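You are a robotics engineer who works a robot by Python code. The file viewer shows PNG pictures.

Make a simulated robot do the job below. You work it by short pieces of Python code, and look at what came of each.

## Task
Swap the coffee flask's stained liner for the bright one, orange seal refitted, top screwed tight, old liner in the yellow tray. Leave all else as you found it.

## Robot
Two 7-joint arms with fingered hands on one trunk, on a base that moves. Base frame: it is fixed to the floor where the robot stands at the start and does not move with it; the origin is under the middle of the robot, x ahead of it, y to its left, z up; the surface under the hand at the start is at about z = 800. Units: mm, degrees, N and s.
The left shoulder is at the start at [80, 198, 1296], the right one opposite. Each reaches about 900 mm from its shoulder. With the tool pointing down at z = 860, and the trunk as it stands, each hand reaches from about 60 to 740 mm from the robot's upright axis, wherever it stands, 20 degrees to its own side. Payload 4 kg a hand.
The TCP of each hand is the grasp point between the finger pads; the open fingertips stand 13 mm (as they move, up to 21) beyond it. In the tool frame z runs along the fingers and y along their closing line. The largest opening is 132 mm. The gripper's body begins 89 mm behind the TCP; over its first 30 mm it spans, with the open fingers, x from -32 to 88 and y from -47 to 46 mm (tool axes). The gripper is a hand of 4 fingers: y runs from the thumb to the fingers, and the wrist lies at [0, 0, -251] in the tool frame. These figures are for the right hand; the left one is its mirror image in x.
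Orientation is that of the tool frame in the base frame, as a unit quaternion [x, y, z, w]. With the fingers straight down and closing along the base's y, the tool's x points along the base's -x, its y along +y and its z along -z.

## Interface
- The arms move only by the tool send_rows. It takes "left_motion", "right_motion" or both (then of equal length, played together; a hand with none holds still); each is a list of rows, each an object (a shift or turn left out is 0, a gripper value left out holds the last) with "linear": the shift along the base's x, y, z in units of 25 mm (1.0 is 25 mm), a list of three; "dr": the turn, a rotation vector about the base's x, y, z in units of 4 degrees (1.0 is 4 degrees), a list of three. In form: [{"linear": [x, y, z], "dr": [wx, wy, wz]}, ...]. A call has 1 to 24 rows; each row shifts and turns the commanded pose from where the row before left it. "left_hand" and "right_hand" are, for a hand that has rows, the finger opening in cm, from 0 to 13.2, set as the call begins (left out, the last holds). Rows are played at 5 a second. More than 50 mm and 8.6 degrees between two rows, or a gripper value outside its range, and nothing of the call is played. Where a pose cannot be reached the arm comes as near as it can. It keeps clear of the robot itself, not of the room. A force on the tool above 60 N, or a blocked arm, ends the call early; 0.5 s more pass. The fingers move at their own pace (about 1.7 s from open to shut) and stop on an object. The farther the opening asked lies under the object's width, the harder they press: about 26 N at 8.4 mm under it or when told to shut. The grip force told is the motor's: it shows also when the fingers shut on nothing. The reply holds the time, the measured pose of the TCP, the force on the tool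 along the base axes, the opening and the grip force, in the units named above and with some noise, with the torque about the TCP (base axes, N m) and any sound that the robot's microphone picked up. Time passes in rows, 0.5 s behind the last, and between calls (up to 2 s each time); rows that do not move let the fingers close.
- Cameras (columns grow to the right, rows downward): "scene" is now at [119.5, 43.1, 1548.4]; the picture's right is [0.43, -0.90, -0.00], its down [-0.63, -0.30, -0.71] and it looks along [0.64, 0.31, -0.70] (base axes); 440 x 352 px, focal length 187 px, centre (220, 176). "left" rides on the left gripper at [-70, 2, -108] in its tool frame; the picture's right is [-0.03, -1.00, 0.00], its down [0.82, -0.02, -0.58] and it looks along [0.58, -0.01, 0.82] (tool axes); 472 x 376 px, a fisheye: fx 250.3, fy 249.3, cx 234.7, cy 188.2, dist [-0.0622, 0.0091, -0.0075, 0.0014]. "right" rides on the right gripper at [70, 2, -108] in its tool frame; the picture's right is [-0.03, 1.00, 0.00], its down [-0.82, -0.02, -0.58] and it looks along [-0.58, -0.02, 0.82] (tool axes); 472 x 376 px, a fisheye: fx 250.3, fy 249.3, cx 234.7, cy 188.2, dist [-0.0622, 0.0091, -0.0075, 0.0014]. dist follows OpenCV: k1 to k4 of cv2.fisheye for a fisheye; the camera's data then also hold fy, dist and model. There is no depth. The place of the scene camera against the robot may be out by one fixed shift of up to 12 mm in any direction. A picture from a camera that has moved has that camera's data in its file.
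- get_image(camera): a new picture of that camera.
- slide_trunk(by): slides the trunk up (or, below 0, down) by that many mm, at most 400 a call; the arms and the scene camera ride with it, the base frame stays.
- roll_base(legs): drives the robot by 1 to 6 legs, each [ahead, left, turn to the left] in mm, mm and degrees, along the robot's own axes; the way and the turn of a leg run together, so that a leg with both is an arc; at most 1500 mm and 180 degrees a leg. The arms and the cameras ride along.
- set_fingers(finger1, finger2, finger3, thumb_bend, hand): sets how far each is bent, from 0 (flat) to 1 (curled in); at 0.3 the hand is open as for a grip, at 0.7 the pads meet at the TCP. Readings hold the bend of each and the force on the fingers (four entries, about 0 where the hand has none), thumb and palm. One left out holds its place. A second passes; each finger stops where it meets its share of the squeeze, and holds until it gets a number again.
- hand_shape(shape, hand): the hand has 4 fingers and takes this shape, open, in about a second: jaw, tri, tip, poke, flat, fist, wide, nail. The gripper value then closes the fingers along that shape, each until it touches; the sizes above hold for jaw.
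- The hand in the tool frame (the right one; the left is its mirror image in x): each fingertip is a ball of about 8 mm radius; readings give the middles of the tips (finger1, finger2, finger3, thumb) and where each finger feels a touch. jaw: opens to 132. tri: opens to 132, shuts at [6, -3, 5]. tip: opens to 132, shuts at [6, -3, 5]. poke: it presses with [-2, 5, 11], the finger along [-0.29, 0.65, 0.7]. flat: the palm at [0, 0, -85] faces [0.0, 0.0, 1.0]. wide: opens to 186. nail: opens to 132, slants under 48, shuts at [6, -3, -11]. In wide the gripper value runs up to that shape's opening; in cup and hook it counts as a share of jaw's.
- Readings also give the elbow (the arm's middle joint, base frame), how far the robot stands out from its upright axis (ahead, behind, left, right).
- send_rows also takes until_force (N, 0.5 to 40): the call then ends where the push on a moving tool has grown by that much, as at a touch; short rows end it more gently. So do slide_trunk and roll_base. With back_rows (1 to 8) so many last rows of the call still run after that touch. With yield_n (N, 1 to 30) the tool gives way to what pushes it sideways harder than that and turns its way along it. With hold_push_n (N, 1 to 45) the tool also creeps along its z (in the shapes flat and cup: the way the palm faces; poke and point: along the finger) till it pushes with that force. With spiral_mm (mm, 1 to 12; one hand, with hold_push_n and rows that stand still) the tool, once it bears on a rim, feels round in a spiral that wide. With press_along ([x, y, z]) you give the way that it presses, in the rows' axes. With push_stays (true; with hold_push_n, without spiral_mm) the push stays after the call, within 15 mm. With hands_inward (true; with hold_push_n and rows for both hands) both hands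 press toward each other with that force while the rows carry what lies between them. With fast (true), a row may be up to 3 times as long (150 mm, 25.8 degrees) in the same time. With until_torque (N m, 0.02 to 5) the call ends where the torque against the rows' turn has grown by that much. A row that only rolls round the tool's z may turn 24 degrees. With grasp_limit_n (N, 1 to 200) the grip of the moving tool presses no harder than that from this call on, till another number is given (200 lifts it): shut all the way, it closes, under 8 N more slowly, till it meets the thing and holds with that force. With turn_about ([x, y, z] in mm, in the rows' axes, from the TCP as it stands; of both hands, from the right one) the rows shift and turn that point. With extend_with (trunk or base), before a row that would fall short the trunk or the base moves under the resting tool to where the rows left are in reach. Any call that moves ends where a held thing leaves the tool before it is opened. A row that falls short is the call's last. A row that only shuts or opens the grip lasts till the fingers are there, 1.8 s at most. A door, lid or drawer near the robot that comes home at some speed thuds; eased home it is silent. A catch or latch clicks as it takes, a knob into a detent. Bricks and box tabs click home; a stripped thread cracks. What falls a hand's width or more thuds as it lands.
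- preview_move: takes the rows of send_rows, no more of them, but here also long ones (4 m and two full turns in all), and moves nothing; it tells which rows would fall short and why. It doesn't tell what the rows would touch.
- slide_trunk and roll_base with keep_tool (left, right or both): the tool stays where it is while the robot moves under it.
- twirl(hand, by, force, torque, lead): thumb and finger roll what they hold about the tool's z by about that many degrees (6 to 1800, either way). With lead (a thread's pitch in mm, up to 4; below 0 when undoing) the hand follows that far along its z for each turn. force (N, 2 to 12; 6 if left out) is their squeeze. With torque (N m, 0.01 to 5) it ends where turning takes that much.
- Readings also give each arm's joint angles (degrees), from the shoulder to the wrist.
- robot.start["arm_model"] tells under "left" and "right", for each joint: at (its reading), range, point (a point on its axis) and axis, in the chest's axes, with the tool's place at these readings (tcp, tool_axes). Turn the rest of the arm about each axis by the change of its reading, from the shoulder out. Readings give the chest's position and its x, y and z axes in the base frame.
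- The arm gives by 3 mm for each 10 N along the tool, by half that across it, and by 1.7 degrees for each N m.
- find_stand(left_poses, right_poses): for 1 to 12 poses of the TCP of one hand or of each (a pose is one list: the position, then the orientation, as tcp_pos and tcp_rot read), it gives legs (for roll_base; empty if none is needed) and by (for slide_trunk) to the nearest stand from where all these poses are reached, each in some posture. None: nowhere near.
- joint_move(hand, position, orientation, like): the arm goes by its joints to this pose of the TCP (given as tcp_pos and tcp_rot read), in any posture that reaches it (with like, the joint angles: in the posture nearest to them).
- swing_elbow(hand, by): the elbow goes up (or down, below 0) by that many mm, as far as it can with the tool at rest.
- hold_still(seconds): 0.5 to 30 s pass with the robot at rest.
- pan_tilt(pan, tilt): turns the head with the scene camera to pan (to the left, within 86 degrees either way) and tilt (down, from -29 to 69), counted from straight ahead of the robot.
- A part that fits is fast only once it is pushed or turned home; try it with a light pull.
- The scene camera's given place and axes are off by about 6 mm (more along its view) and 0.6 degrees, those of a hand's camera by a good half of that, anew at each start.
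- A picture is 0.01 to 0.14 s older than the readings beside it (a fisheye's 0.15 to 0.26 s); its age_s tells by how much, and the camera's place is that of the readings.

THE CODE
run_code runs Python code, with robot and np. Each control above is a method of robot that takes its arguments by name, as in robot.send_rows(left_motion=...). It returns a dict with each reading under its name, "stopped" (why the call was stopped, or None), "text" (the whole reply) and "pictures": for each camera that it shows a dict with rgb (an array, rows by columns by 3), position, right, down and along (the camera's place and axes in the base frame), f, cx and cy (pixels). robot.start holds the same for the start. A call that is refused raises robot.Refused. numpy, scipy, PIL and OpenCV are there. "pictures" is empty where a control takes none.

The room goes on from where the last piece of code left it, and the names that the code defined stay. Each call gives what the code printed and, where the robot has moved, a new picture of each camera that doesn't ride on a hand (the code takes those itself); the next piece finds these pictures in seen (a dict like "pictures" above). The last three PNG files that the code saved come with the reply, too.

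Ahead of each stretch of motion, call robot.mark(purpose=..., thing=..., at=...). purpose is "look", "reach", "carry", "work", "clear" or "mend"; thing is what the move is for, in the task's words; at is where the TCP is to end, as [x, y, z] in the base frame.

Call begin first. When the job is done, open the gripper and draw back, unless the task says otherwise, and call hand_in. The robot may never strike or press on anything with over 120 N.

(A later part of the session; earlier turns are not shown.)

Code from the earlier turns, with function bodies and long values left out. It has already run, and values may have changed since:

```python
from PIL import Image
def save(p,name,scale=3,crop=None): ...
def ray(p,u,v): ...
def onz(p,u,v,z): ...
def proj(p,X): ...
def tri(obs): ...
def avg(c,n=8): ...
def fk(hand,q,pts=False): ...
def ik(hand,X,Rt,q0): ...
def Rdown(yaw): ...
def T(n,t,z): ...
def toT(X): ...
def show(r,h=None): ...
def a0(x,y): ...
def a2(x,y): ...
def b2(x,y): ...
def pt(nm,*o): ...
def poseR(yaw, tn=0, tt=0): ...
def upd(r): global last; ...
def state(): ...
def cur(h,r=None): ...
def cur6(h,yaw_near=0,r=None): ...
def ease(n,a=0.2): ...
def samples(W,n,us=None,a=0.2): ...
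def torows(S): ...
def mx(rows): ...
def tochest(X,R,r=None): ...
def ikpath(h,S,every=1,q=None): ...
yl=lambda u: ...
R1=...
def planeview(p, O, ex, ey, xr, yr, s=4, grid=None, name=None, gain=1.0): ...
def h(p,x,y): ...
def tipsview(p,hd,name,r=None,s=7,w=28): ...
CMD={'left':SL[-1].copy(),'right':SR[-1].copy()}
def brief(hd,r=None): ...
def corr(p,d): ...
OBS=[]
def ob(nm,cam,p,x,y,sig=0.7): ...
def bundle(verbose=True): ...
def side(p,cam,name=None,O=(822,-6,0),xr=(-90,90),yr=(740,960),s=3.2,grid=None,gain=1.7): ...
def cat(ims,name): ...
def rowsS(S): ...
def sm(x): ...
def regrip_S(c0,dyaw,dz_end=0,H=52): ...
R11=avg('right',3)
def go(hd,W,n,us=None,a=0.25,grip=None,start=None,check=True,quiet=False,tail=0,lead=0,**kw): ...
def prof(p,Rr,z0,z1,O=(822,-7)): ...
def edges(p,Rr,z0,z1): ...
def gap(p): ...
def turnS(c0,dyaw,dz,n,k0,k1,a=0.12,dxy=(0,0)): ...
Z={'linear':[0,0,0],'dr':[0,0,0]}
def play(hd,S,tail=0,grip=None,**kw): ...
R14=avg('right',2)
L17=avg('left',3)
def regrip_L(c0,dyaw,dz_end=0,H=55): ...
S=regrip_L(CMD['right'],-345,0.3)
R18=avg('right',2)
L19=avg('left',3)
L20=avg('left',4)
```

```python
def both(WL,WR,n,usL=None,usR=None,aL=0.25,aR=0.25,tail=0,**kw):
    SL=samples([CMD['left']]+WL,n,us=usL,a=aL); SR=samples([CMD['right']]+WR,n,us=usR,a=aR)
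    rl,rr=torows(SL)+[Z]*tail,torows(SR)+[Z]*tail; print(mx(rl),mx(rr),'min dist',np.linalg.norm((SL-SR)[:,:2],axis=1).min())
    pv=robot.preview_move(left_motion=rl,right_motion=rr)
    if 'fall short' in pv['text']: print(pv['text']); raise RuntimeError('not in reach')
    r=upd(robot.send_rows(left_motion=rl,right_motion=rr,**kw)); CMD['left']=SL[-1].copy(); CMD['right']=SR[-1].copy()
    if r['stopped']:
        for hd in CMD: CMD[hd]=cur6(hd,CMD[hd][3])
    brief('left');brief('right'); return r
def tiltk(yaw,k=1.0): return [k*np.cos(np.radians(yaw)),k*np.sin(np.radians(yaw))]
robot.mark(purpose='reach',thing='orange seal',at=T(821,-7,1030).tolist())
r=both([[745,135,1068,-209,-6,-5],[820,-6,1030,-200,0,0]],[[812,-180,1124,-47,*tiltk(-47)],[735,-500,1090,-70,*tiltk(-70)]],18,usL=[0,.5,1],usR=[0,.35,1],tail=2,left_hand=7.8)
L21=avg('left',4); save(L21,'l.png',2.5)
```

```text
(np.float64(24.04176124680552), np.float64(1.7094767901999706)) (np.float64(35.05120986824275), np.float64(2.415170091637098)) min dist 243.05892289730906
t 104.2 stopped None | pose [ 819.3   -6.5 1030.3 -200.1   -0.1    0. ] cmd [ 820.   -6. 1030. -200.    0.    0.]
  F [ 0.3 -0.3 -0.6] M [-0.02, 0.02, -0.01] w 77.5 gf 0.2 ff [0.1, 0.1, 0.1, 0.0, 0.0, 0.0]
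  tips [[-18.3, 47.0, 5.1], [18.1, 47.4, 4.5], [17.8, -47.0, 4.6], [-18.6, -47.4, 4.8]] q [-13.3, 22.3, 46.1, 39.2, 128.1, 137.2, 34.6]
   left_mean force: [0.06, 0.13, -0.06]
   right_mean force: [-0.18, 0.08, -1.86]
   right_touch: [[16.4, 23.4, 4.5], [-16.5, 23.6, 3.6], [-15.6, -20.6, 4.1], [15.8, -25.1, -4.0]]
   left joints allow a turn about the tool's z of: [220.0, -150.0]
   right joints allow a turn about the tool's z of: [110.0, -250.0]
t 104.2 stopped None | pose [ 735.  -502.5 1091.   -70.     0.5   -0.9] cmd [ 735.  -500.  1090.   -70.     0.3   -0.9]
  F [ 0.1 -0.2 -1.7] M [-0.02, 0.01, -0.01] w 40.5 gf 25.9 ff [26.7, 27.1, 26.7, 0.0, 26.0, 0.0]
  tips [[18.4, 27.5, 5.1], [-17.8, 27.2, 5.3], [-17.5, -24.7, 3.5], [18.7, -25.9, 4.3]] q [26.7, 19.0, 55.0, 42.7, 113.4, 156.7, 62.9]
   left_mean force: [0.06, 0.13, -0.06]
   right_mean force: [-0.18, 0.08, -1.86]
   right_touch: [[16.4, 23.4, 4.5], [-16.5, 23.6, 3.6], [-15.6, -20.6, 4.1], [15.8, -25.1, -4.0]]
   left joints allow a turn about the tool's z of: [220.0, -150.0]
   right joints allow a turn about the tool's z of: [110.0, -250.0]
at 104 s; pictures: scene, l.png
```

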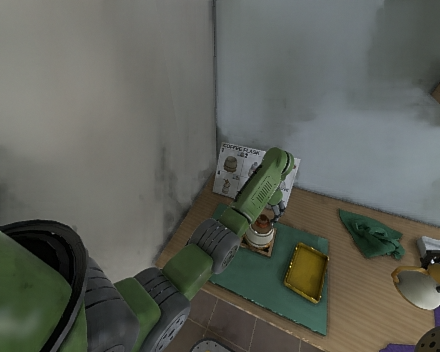

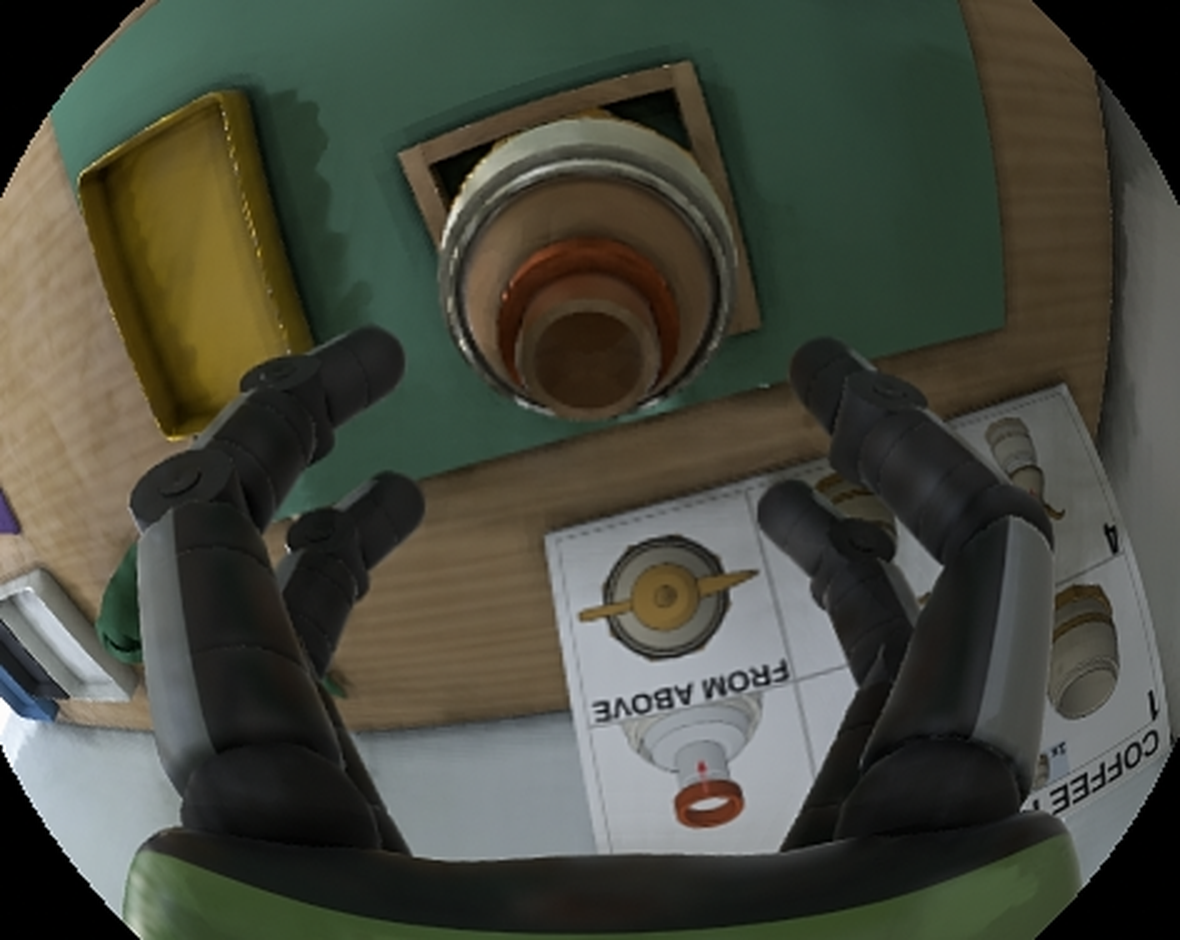

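```python
for nm,l20,l21 in [('frFL',(476,293),(692,60)),('frBL',(598,440),(761,327)),('frFR',(334,395),(398,154)),('matBL',(829,382),(1004,327)),('posterR',(524,560),(544,536)),('mouth',(417,585),(587,358)),('postC',(600,600),(666,596)),('postSeal',(636,738),(709,802))]:
    ob(nm,'left',L20,*l20); ob(nm,'left',L21,*l21)
ob('posterR','right',R1,834,315,1.); ob('postC','right',R1,907,250,1.); ob('postSeal','right',R1,1071,322,1.5)
ob('lmouth','left',L20,503,152,1.5); OBS.append(('lmouth','right',R11,873/2-.5,398/2-.5,2.)); OBS.append(('lmouth','right',R14,881/2-.5,384/2-.5,2.))
ob('trayFL','left',L21,232,92,2); ob('trayFL','right',R1,398,380,2)
ob('trayFR','left',L21,78,178,2); ob('trayFR','right',R1,395,514,2)
ob('trayBR','left',L21,168,440,2); ob('trayBR','right',R1,612,540,2)
DC=bundle()
def topv(p,cam,O,w=60,s=7,name=None,grid=10,gain=1.7): return planeview(corr(p,DC[cam]),O,[0,-1,0],[1,0,0],(-w,w),(-w,w),s=s,grid=grid,name=name,gain=gain)
cat([topv(L21,'left',[821,-7,983],w=45,s=7),topv(L21,'left',[821,-7,966],w=45,s=7)],'c.png')
```

```text
left [-2.37, 0.13, 2.32, -0.04, 0.11, 0.07] right [3.58, 3.16, -1.38, -0.35, -0.11, 0.11] [-1.1  0.5] rms 0.6550095638434074
finial [ 820.6   -8.3 1097.7]
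frBL [897.4  65.1 828.3]
frFL [746.8  68.7 824.4]
frFR [745.1 -82.4 827.2]
lmouth [656.1 188.9 964.4]
matBL [944.  239.8 815.2]
matBR [ 934.6 -319.1  815.5]
matFR [ 556.6 -310.4  816.7]
mouth [820.5  -7.7 981.1]
postC [1046.9  -30.6  861.5]
postSeal [1114.9  -28.5  982.7]
posterR [1016.5 -106.3  807.3]
spout [ 822.3   86.9 1018.3]
trayBR [ 830.3 -299.9  855.2]
trayFL [ 678.3 -125.4  880.7]
trayFR [ 643.  -265.   856.3]
at 104 s; pictures: c.png
```

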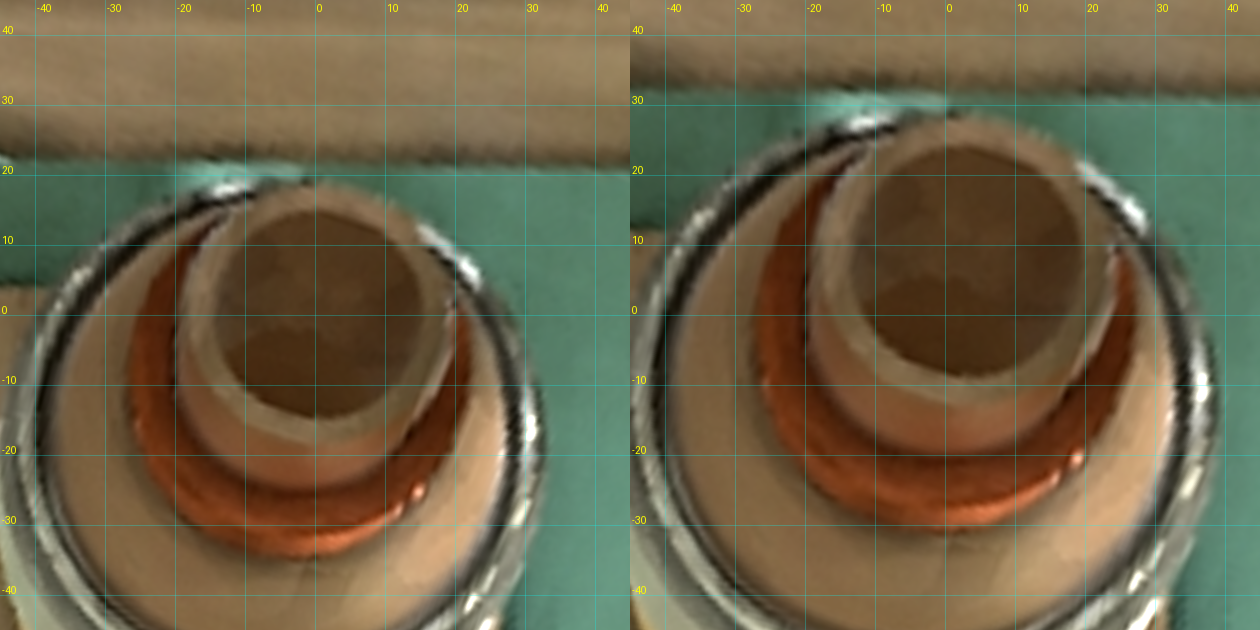

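```python
robot.mark(purpose='reach',thing='orange seal',at=T(821,-7,965).tolist())
r=go('left',[[821.2,-6.8,964.7,-200,0,0]],6,a=0.5,grip=6.6,tail=1)
L22=avg('left',3)
r=go('left',[CMD['left']+[0,0,0.01,0,0,0]],5,grip=0,check=False,grasp_limit_n=12)
L23=avg('left',3)
cat([Image.fromarray(p['rgb'].astype(np.uint8)).crop((110,30,360,290)).resize((750,780),Image.BICUBIC) for p in [L22,L23]],'c.png')
```

```text
t 106.0 stopped None | pose [ 820.6   -7.4  966.1 -200.1   -0.1    0.1] cmd [ 821.2   -6.8  964.7 -200.     0.     0. ]
  F [-0.1 -0.3 -0.1] M [0.01, 0.0, 0.02] w 65.2 gf 0.1 ff [0.0, 0.1, 0.0, 0.0, 0.0, 0.0]
  tips [[-17.8, 39.8, 5.1], [18.9, 40.1, 5.5], [18.0, -40.6, 5.0], [-18.3, -40.5, 5.4]] q [-13.4, 23.6, 35.9, 39.8, 137.4, 123.1, 43.9]
   right_touch: [[15.8, 23.9, 5.4], [-15.5, 22.8, 4.4], [-15.8, -20.7, 3.7], [15.8, -24.8, -4.2]]
   left joints allow a turn about the tool's z of: [220.0, -130.0]
t 108.3 stopped None | pose [ 820.7   -7.3  966.  -200.1   -0.1    0.1] cmd [ 821.2   -6.8  964.7 -200.     0.     0. ]
  F [ 0.  -0.4  0.3] M [-0.02, -0.02, 0.03] w 38.4 gf 8.0 ff [7.6, 6.7, 7.1, 0.0, 6.4, 0.1]
  tips [[-17.9, 27.8, 5.2], [18.1, 27.1, 5.2], [17.8, -26.4, 5.1], [-18.5, -25.4, 5.2]] q [-13.4, 23.6, 35.9, 39.8, 137.4, 123.1, 43.8]
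   left_mean force: [0.01, 0.07, 0.08]
   left_touch: [[-15.8, 22.0, 4.4], [15.8, 22.3, 5.0], [15.6, -22.5, 4.8], [-16.3, -20.7, 4.9]]
   right_mean force: [-0.04, 0.29, -1.53]
   right_touch: [[16.8, 24.6, 5.6], [-16.0, 23.1, 3.5], [-15.7, -21.3, 4.5], [16.2, -26.0, -5.3]]
   left joints allow a turn about the tool's z of: [220.0, -130.0]
at 108 s; pictures: scene, c.png
```

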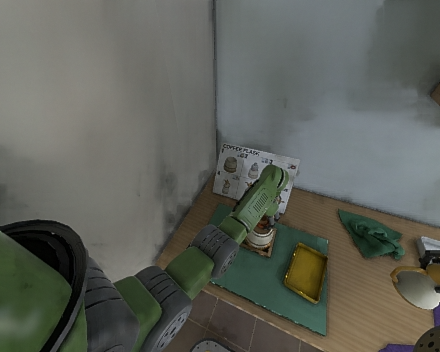

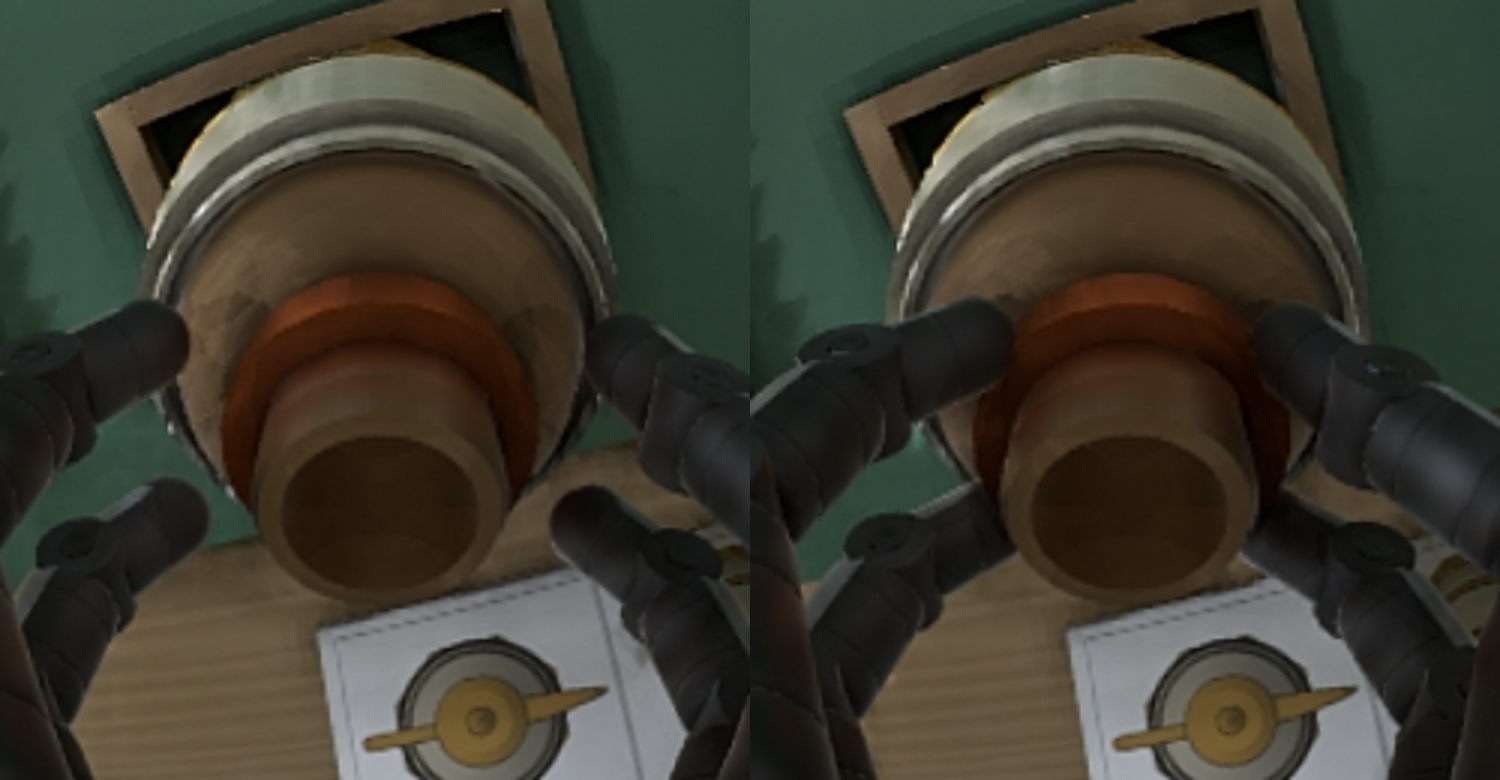

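```python
SEAL0=CMD['left'].copy(); SEAL0m=cur6('left',-200)
robot.mark(purpose='carry',thing='orange seal',at=T(821,-7,1012).tolist())
r=go('left',[CMD['left']+[0,0,14,0,0,0]],4,a=0.4,tail=0,check=False)
L24=avg('left',3)
cat([Image.fromarray(p['rgb'].astype(np.uint8)).crop((110,30,360,290)).resize((750,780),Image.BICUBIC) for p in [L23,L24]],'c.png')
```

```text
t 109.7 stopped None | pose [ 820.1   -6.7  979.  -200.1    0.     0. ] cmd [ 821.2   -6.8  978.7 -200.     0.     0. ]
  F [-0.1 -0.2 -0.3] M [-0.03, -0.02, 0.0] w 38.2 gf 7.8 ff [7.6, 6.8, 7.0, 0.0, 6.4, 0.1]
  tips [[-17.9, 27.8, 5.2], [18.4, 26.2, 4.4], [17.8, -26.4, 5.1], [-18.5, -25.4, 5.2]] q [-13.4, 23.2, 38.0, 39.9, 135.7, 125.8, 42.2]
   left_touch: [[-15.9, 21.9, 5.1], [14.8, 22.8, 5.1], [16.5, -21.8, 4.5], [-16.0, -20.5, 5.3]]
   right_touch: [[16.1, 23.8, 4.4], [-16.2, 22.6, 3.9], [-16.5, -21.2, 4.2], [16.4, -26.7, -5.1]]
   left joints allow a turn about the tool's z of: [220.0, -130.0]
at 110 s; pictures: scene, c.png
```

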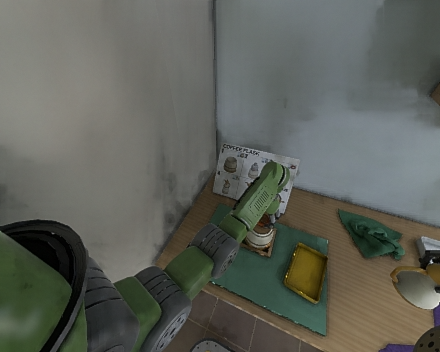

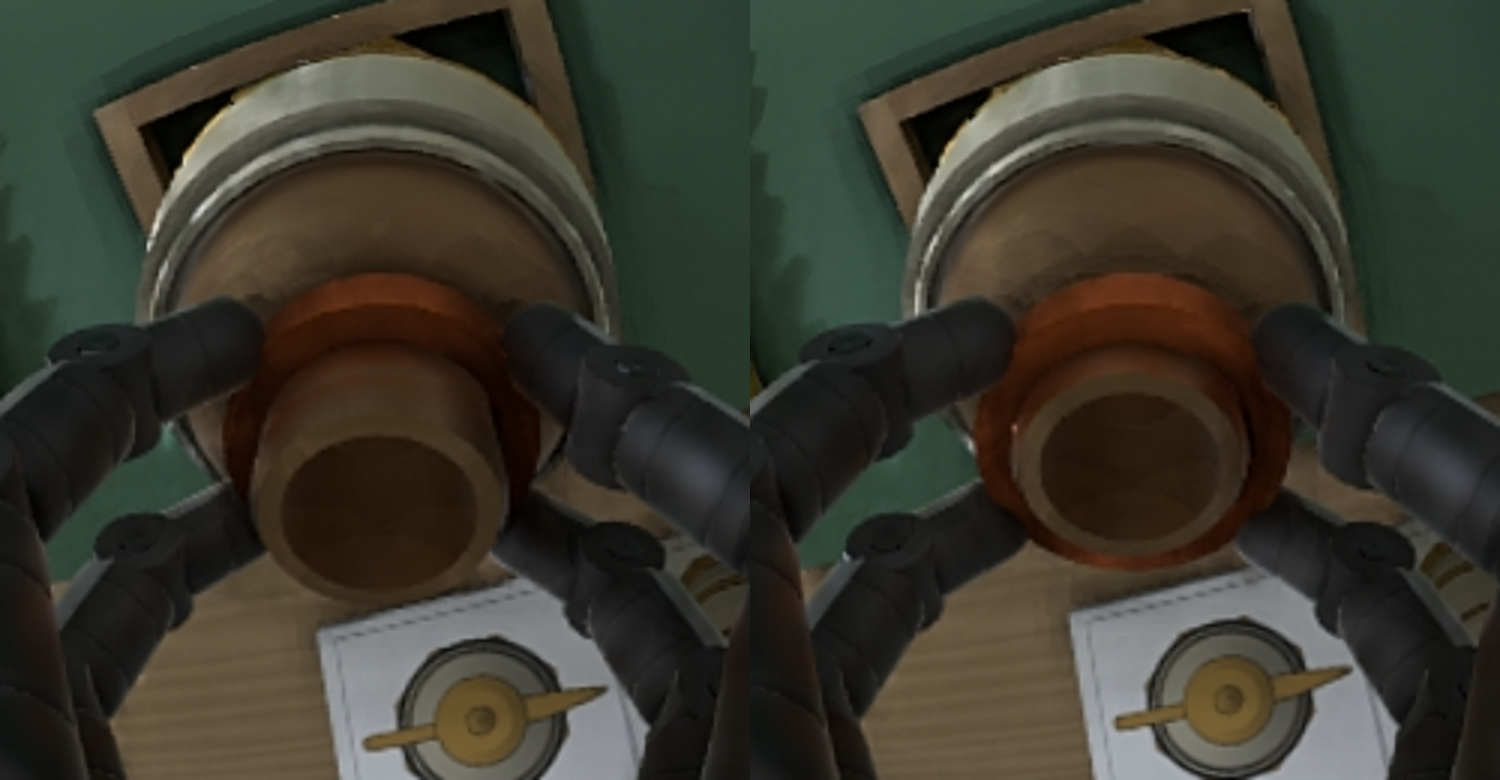

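```python
robot.mark(purpose='carry',thing='orange seal',at=T(675,20,831).tolist())
r=go('left',[[821.2,-6.8,1004,-200,0,0],[790,-1,1019,-198,0,0],[712,13,985,-193,0,0],[677,19.6,900,-190,0,0],[675,20,840,-190,0,0]],17,a=0.3,tail=1)
L25=avg('left',3); save(L25,'l.png',2.5)
r=go('left',[[675,20,824,-190,0,0]],8,a=0.01,check=False,until_force=2.0)
```

```text
t 113.8 stopped None | pose [ 673.9   21.1  842.2 -190.2    0.1    0.1] cmd [ 675.   20.  840. -190.    0.    0.]
  F [ 0.2  0.2 -0.3] M [0.03, 0.01, -0.02] w 37.7 gf 8.6 ff [8.2, 7.6, 8.1, 0.0, 7.8, 0.0]
  tips [[-17.9, 27.8, 5.2], [18.3, 26.7, 5.0], [17.8, -26.4, 5.7], [-17.7, -26.5, 5.1]] q [-15.8, -8.5, 35.9, 65.5, 142.5, 113.6, 61.5]
   left_touch: [[-16.6, 22.3, 5.3], [15.3, 22.1, 5.0], [15.8, -21.9, 5.7], [-14.5, -20.9, 4.6]]
   right_touch: [[15.5, 24.3, 5.6], [-16.2, 22.6, 4.1], [-16.1, -19.9, 4.3], [16.2, -25.3, -5.2]]
   left joints allow a turn about the tool's z of: [240.0, -110.0]
t 115.6 stopped stopped in row 7 (left hand): the force on the tool changed by as much as was asked; the commanded pose now lies on the row's line, as far along as the tool got | pose [ 675.    20.3  831.4 -190.2    0.1    0.2] cmd [ 675.    20.3  831.4 -190.2    0.1    0.2]
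  F [ 0.3 -0.4  1.2] M [0.0, 0.0, -0.02] w 37.9 gf 10.2 ff [9.9, 8.8, 9.9, 0.0, 9.2, 0.1]
  tips [[-17.9, 27.8, 5.2], [18.0, 27.0, 4.9], [17.8, -26.4, 5.7], [-17.7, -26.5, 5.1]] q [-15.8, -7.6, 34.3, 64.7, 143.7, 111.4, 62.6]
   left_touch: [[-16.1, 21.1, 5.3], [14.8, 21.7, 5.1], [15.6, -22.2, 5.2], [-15.1, -21.1, 5.6]]
   right_touch: [[15.2, 24.4, 5.4], [-15.5, 22.5, 4.6], [-15.9, -21.4, 4.5], [16.4, -26.4, -4.7]]
   left joints allow a turn about the tool's z of: [240.0, -110.0]
   stopped in row 7 (left hand): the force on the tool changed by as much as was asked; the commanded pose now lies on the row's line, as far along as the tool got
at 116 s; pictures: scene, l.png
```

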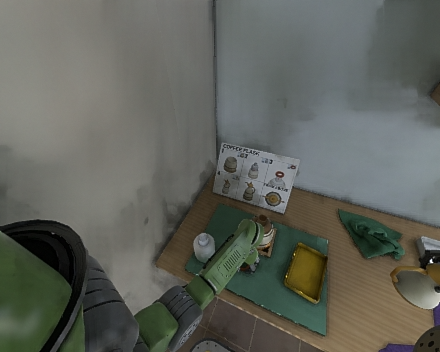

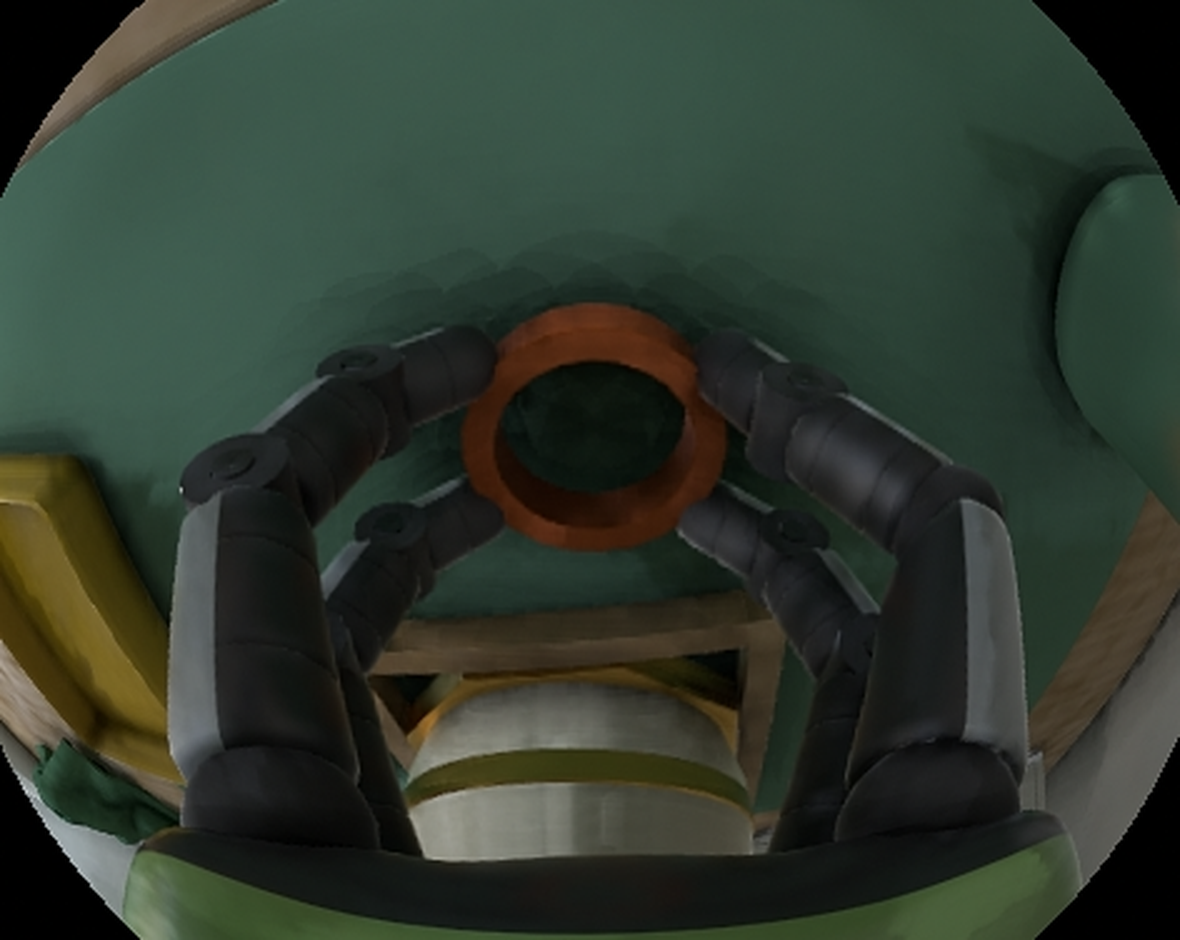

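```python
SEALMAT=CMD['left'].copy(); L26=avg('left',2)
robot.mark(purpose='reach',thing='stained liner',at=T(821,-7,973).tolist())
r=go('left',[[675,20.3,862,-190.2,0,0],[684,19,930,-191,0,0],[735,10,1008,-194,0,0],[800,-3,1020,-199,0,0],[821.2,-6.8,1004,-200,0,0]],17,a=0.3,lead=2,tail=1,grip=5.8)
L27=avg('left',3); save(L27,'l.png',2.5)
cat([topv(L27,'left',[821,-7,982],w=45,s=6),planeview(corr(L21,DC['left']),[740,-220,853],[0,-1,0],[1,0,0],(-130,130),(-135,135),s=2,grid=20,gain=1.4),planeview(corr(R1,DC['right']),[740,-220,853],[0,-1,0],[1,0,0],(-130,130),(-135,135),s=2,grid=20,gain=1.4)],'c.png')
```

```text
t 120.9 stopped None | pose [ 820.4   -5.8 1003.8 -199.8    0.    -0.3] cmd [ 821.2   -6.8 1004.  -200.     0.     0. ]
  F [-0.2  1.1 -0.5] M [0.01, 0.0, -0.02] w 57.7 gf 0.1 ff [0.0, 0.1, 0.1, 0.0, 0.0, 0.0]
  tips [[-17.6, 37.0, 5.0], [18.0, 35.9, 5.5], [18.0, -36.0, 4.6], [-18.6, -37.2, 4.9]] q [-13.4, 23.5, 38.6, 43.0, 131.5, 132.1, 38.5]
   right_touch: [[16.4, 24.0, 4.8], [-15.5, 23.0, 3.3], [-16.2, -21.2, 4.0], [16.3, -26.4, -4.5]]
   left joints allow a turn about the tool's z of: [220.0, -140.0]
at 121 s; pictures: scene, l.png, c.png
```

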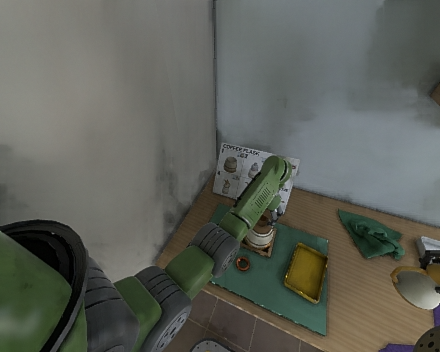

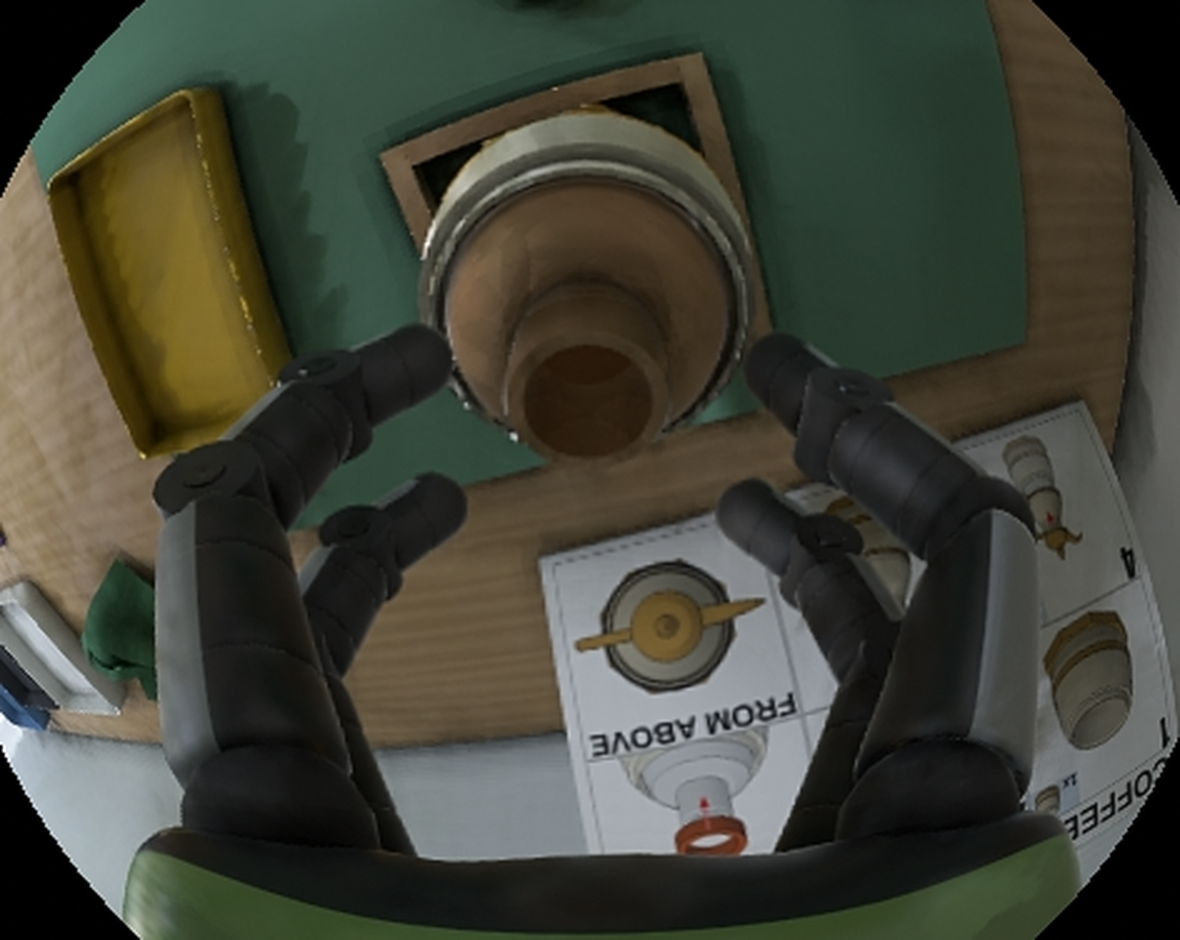

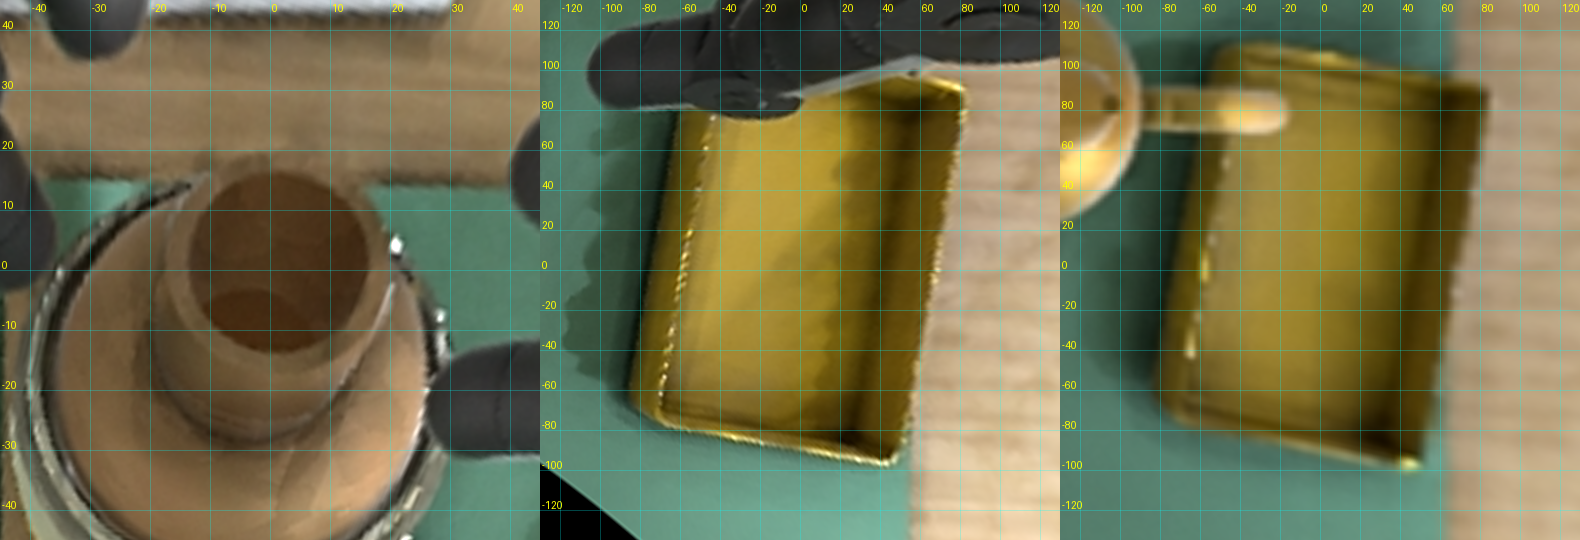

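```python
r=go('left',[[821.5,-7.2,972,-200,0,0]],4,a=0.5,grip=5.0,check=False)
r=go('left',[CMD['left']+[0,0,0.01,0,0,0]],6,grip=0,check=False,grasp_limit_n=16)
L28=avg('left',3); LIN0=CMD['left'].copy(); LIN0m=cur6('left',-200)
robot.mark(purpose='carry',thing='stained liner',at=T(821,-7,1100).tolist())
r=go('left',[CMD['left']+[0,0,25,0,0,0]],5,a=0.4,tail=0,check=False)
L29=avg('left',3)
cat([Image.fromarray(p['rgb'].astype(np.uint8)).crop((110,30,360,290)).resize((750,780),Image.BICUBIC) for p in [L28,L29]],'c.png')
```

```text
t 122.2 stopped None | pose [ 820.2   -6.1  972.1 -199.8    0.    -0.3] cmd [ 821.5   -7.2  972.  -200.     0.     0. ]
  F [ 0.1 -0.   0.4] M [0.03, 0.02, 0.01] w 48.8 gf 0.1 ff [0.0, 0.1, 0.1, 0.1, 0.0, 0.0]
  tips [[-18.1, 33.1, 5.7], [17.3, 32.8, 5.1], [17.6, -33.1, 5.1], [-19.0, -32.8, 6.2]] q [-13.5, 24.3, 33.3, 43.7, 135.5, 125.9, 42.5]
   right_touch: [[16.3, 24.4, 4.9], [-15.1, 23.3, 4.4], [-15.5, -20.9, 3.5], [15.8, -25.3, -3.4]]
   left joints allow a turn about the tool's z of: [220.0, -130.0]
t 124.7 stopped None | pose [ 820.3   -6.1  971.9 -199.8    0.    -0.3] cmd [ 821.5   -7.2  972.  -200.     0.     0. ]
  F [-0.5 -0.5  0.5] M [0.04, 0.0, 0.02] w 16.2 gf 13.5 ff [11.7, 12.9, 10.3, 0.0, 13.7, 0.0]
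  tips [[-18.9, 16.9, 5.3], [18.0, 17.4, 4.9], [18.8, -14.8, 4.1], [-19.7, -15.1, 4.9]] q [-13.5, 24.3, 33.3, 43.7, 135.5, 125.9, 42.6]
   left_mean force: [0.04, 0.15, 0.09]
   left_touch: [[-15.6, 13.2, 5.0], [14.9, 12.9, 5.2], [14.0, -12.1, 5.1], [-15.7, -10.1, 4.9]]
   right_mean force: [-0.28, 0.06, -1.85]
   right_touch: [[16.4, 23.9, 5.4], [-15.9, 22.9, 4.4], [-15.8, -21.1, 4.5], [16.1, -25.8, -4.0]]
   left joints allow a turn about the tool's z of: [220.0, -130.0]
t 126.2 stopped None | pose [ 820.5   -6.6  996.7 -199.8    0.    -0.3] cmd [ 821.5   -7.2  997.  -200.     0.     0. ]
  F [ 0.1  1.1 -0.8] M [0.05, -0.02, 0.0] w 15.9 gf 15.5 ff [14.6, 15.9, 12.9, 0.0, 16.9, 0.0]
  tips [[-18.9, 16.9, 5.3], [18.0, 17.4, 4.9], [18.8, -14.8, 4.1], [-19.7, -15.1, 4.9]] q [-13.5, 23.6, 37.2, 43.5, 132.2, 131.0, 39.2]
   left_touch: [[-14.4, 13.4, 4.6], [14.6, 12.7, 4.6], [14.8, -12.2, 3.8], [-16.3, -9.4, 5.1]]
   right_touch: [[16.7, 24.7, 4.4], [-15.0, 22.5, 4.8], [-15.5, -20.8, 2.9], [16.6, -26.0, -4.1]]
   left joints allow a turn about the tool's z of: [220.0, -140.0]
at 126 s; pictures: scene, c.png
```

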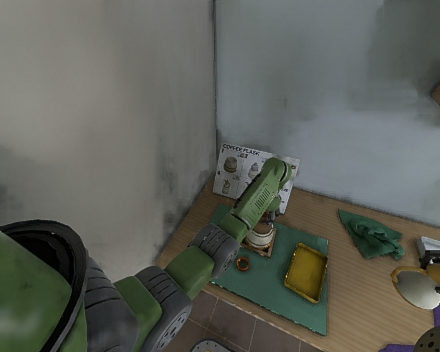

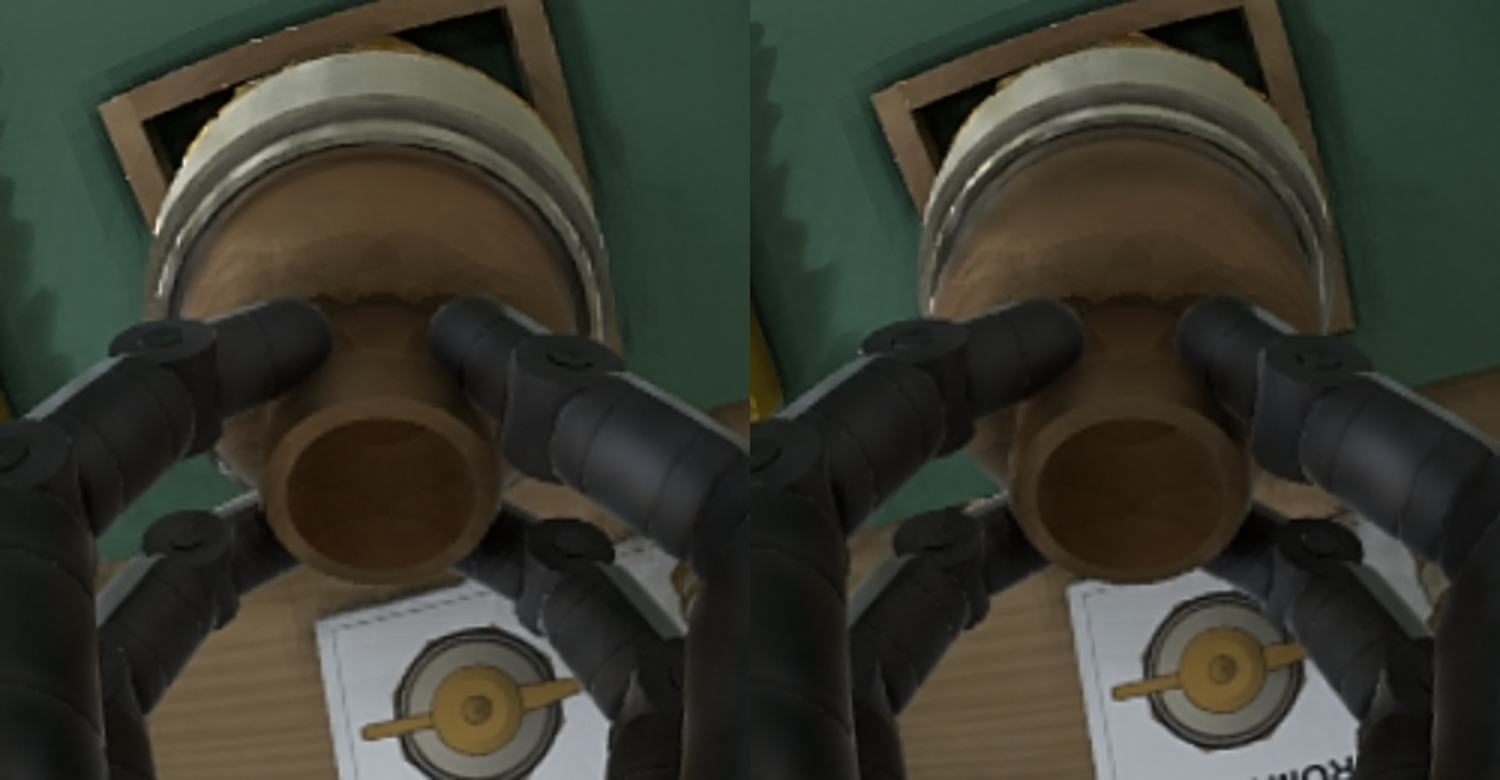

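```python
robot.mark(purpose='carry',thing='stained liner',at=T(738,-223,958).tolist())
r=go('left',[[821.5,-7.2,1050,-200,0,0],[821,-8.5,1092,-200,0,0],[803,-55,1110,-203,0,0],[758,-175,1080,-210,0,0],[739,-221,1015,-214,0,0],[738,-223,972,-215,0,0]],22,a=0.25,tail=1)
L30=avg('left',3); save(L30,'l.png',2.5); S30=avg('scene',3); save(S30,'s.png',7,(230,190,390,320))
```

```text
t 131.3 stopped None | pose [ 738.8 -222.2  971.3 -214.8   -0.2   -0.3] cmd [ 738. -223.  972. -215.    0.    0.]
  F [-0.5  0.  -2.2] M [-0.01, -0.03, 0.03] w 15.2 gf 15.7 ff [17.2, 19.1, 16.8, 0.1, 19.8, 0.0]
  tips [[-18.9, 16.9, 5.3], [18.2, 16.1, 3.9], [18.8, -14.8, 4.1], [-19.1, -13.7, 5.1]] q [-37.3, 36.4, 20.3, 41.2, 138.8, 120.4, 54.6]
   left_touch: [[-14.5, 12.6, 5.0], [15.5, 13.6, 4.9], [15.4, -11.9, 5.2], [-16.3, -10.0, 5.2]]
   right_touch: [[15.4, 24.3, 4.7], [-16.3, 23.3, 4.2], [-15.8, -20.9, 4.0], [15.9, -26.9, -3.8]]
   left joints allow a turn about the tool's z of: [230.0, -120.0]
at 131 s; pictures: scene, l.png, s.png
```

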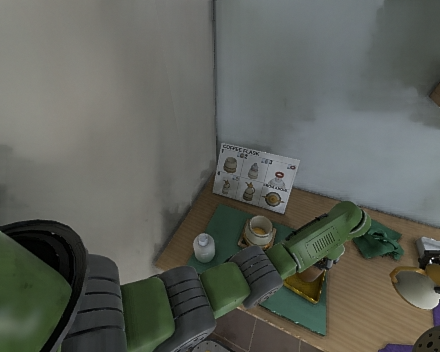

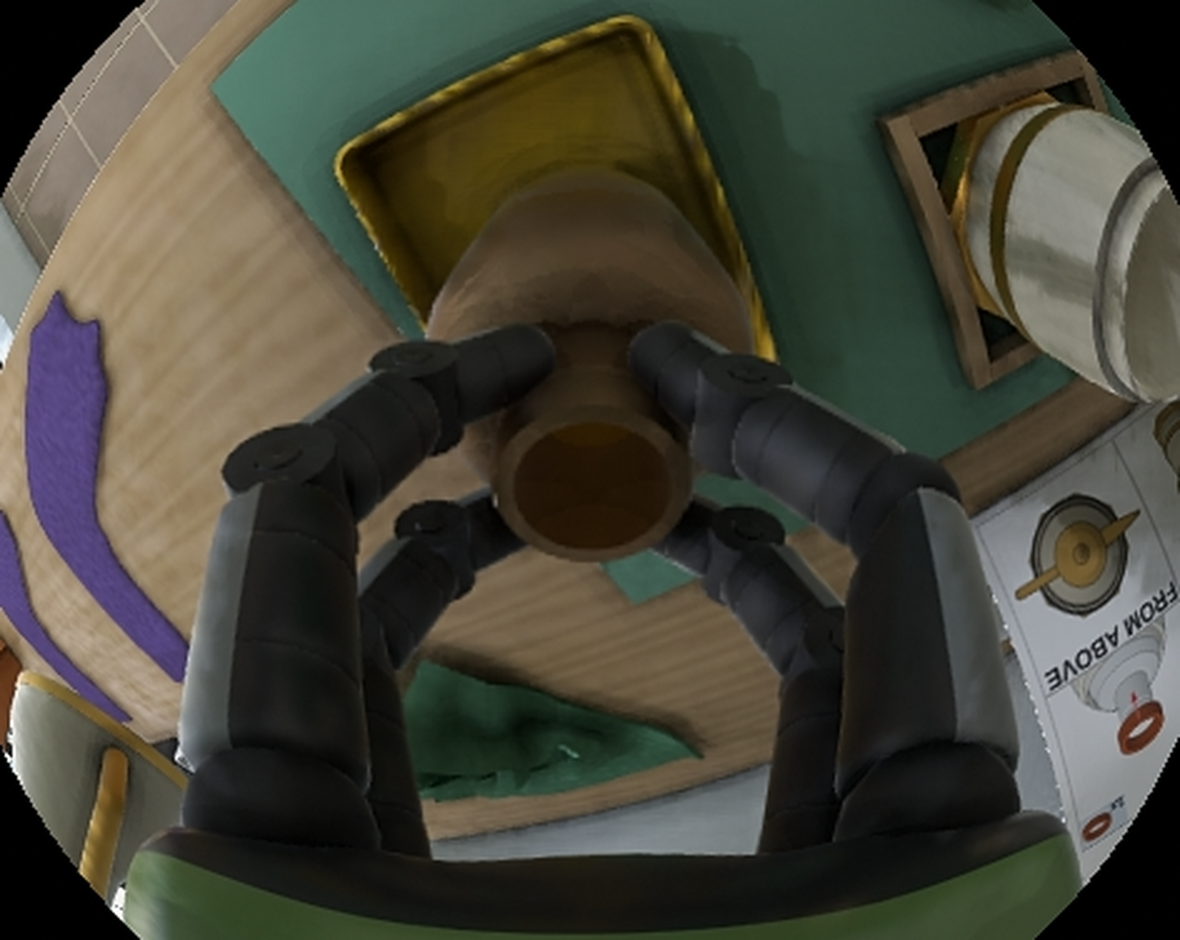

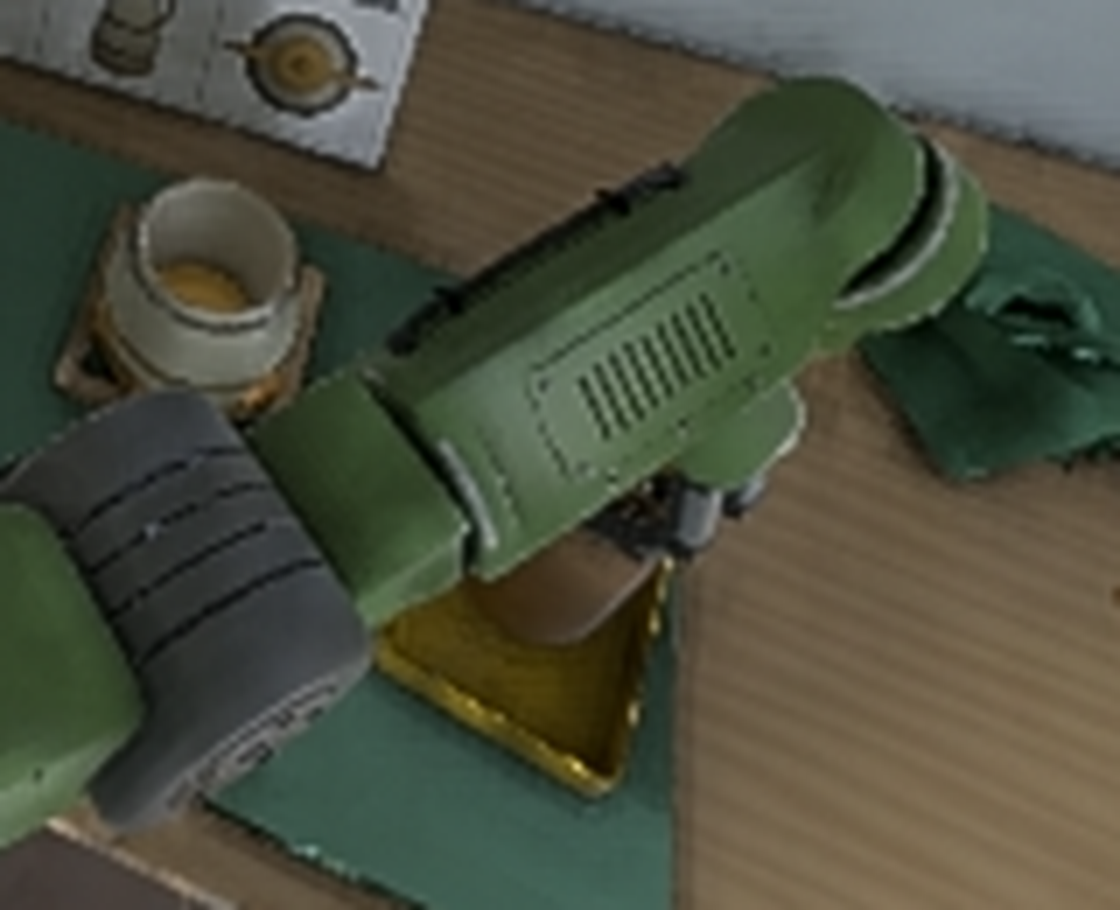

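```python
r=go('left',[[738,-223,948,-215,0,0]],12,a=0.01,check=False,until_force=2.5)
L31=avg('left',3)
```

```text
t 133.6 stopped stopped in row 9 (left hand): the force on the tool changed by as much as was asked; the commanded pose now lies on the row's line, as far along as the tool got | pose [ 738.1 -223.8  959.4 -214.8   -0.    -0.3] cmd [ 738.1 -223.8  959.4 -214.8   -0.    -0.3]
  F [ 1.3  0.1 -0.8] M [0.07, 0.06, 0.01] w 15.2 gf 16.2 ff [17.2, 20.2, 18.2, 0.0, 22.6, 0.1]
  tips [[-18.9, 16.9, 5.3], [18.2, 16.1, 3.9], [18.8, -14.8, 4.1], [-19.1, -13.7, 5.1]] q [-37.4, 37.4, 18.1, 40.5, 140.3, 117.7, 56.2]
   left_touch: [[-14.6, 11.6, 5.4], [15.4, 12.8, 5.0], [15.2, -12.3, 4.7], [-16.3, -9.9, 4.8]]
   right_touch: [[15.5, 24.1, 5.8], [-15.5, 23.4, 4.3], [-15.8, -21.9, 4.5], [15.9, -25.3, -4.1]]
   left joints allow a turn about the tool's z of: [230.0, -110.0]
   stopped in row 9 (left hand): the force on the tool changed by as much as was asked; the commanded pose now lies on the row's line, as far along as the tool got
at 134 s; pictures: scene
```

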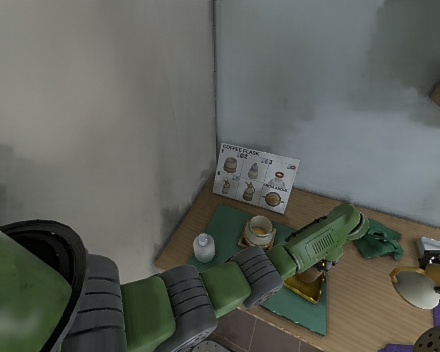

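```python
robot.mark(purpose='reach',thing='bright liner',at=T(656,189,955).tolist())
r=go('left',[[738.1,-223.8,985,-214.8,0,0],[730,-185,1015,-213,0,0],[690,0,1022,-206,0,0],[660,160,1012,-201,0,0],[656,189,992,-200,0,0]],20,a=0.25,lead=2,tail=1,grip=6.0)
L32=avg('left',4); save(L32,'l.png',2.5)
topv(L32,'left',[656,189,965],w=55,s=7,name='c.png',gain=1.1)
```

```text
t 140.4 stopped None | pose [ 655.9  188.9  993.9 -200.1   -0.2    0.1] cmd [ 656.  189.  992. -200.    0.    0.]
  F [0.  0.8 0.2] M [0.0, 0.01, 0.01] w 59.8 gf 0.0 ff [0.0, 0.1, 0.0, 0.0, 0.0, 0.0]
  tips [[-18.4, 38.9, 5.3], [18.3, 38.1, 5.6], [18.0, -37.9, 4.8], [-18.8, -37.2, 4.7]] q [10.1, -27.3, 67.4, 72.7, 119.8, 148.2, 2.8]
   right_touch: [[15.7, 24.6, 4.2], [-16.0, 22.9, 4.2], [-16.1, -20.3, 4.0], [15.8, -26.0, -4.0]]
   left joints allow a turn about the tool's z of: [110.0, -180.0]
at 140 s; pictures: scene, l.png, c.png
```

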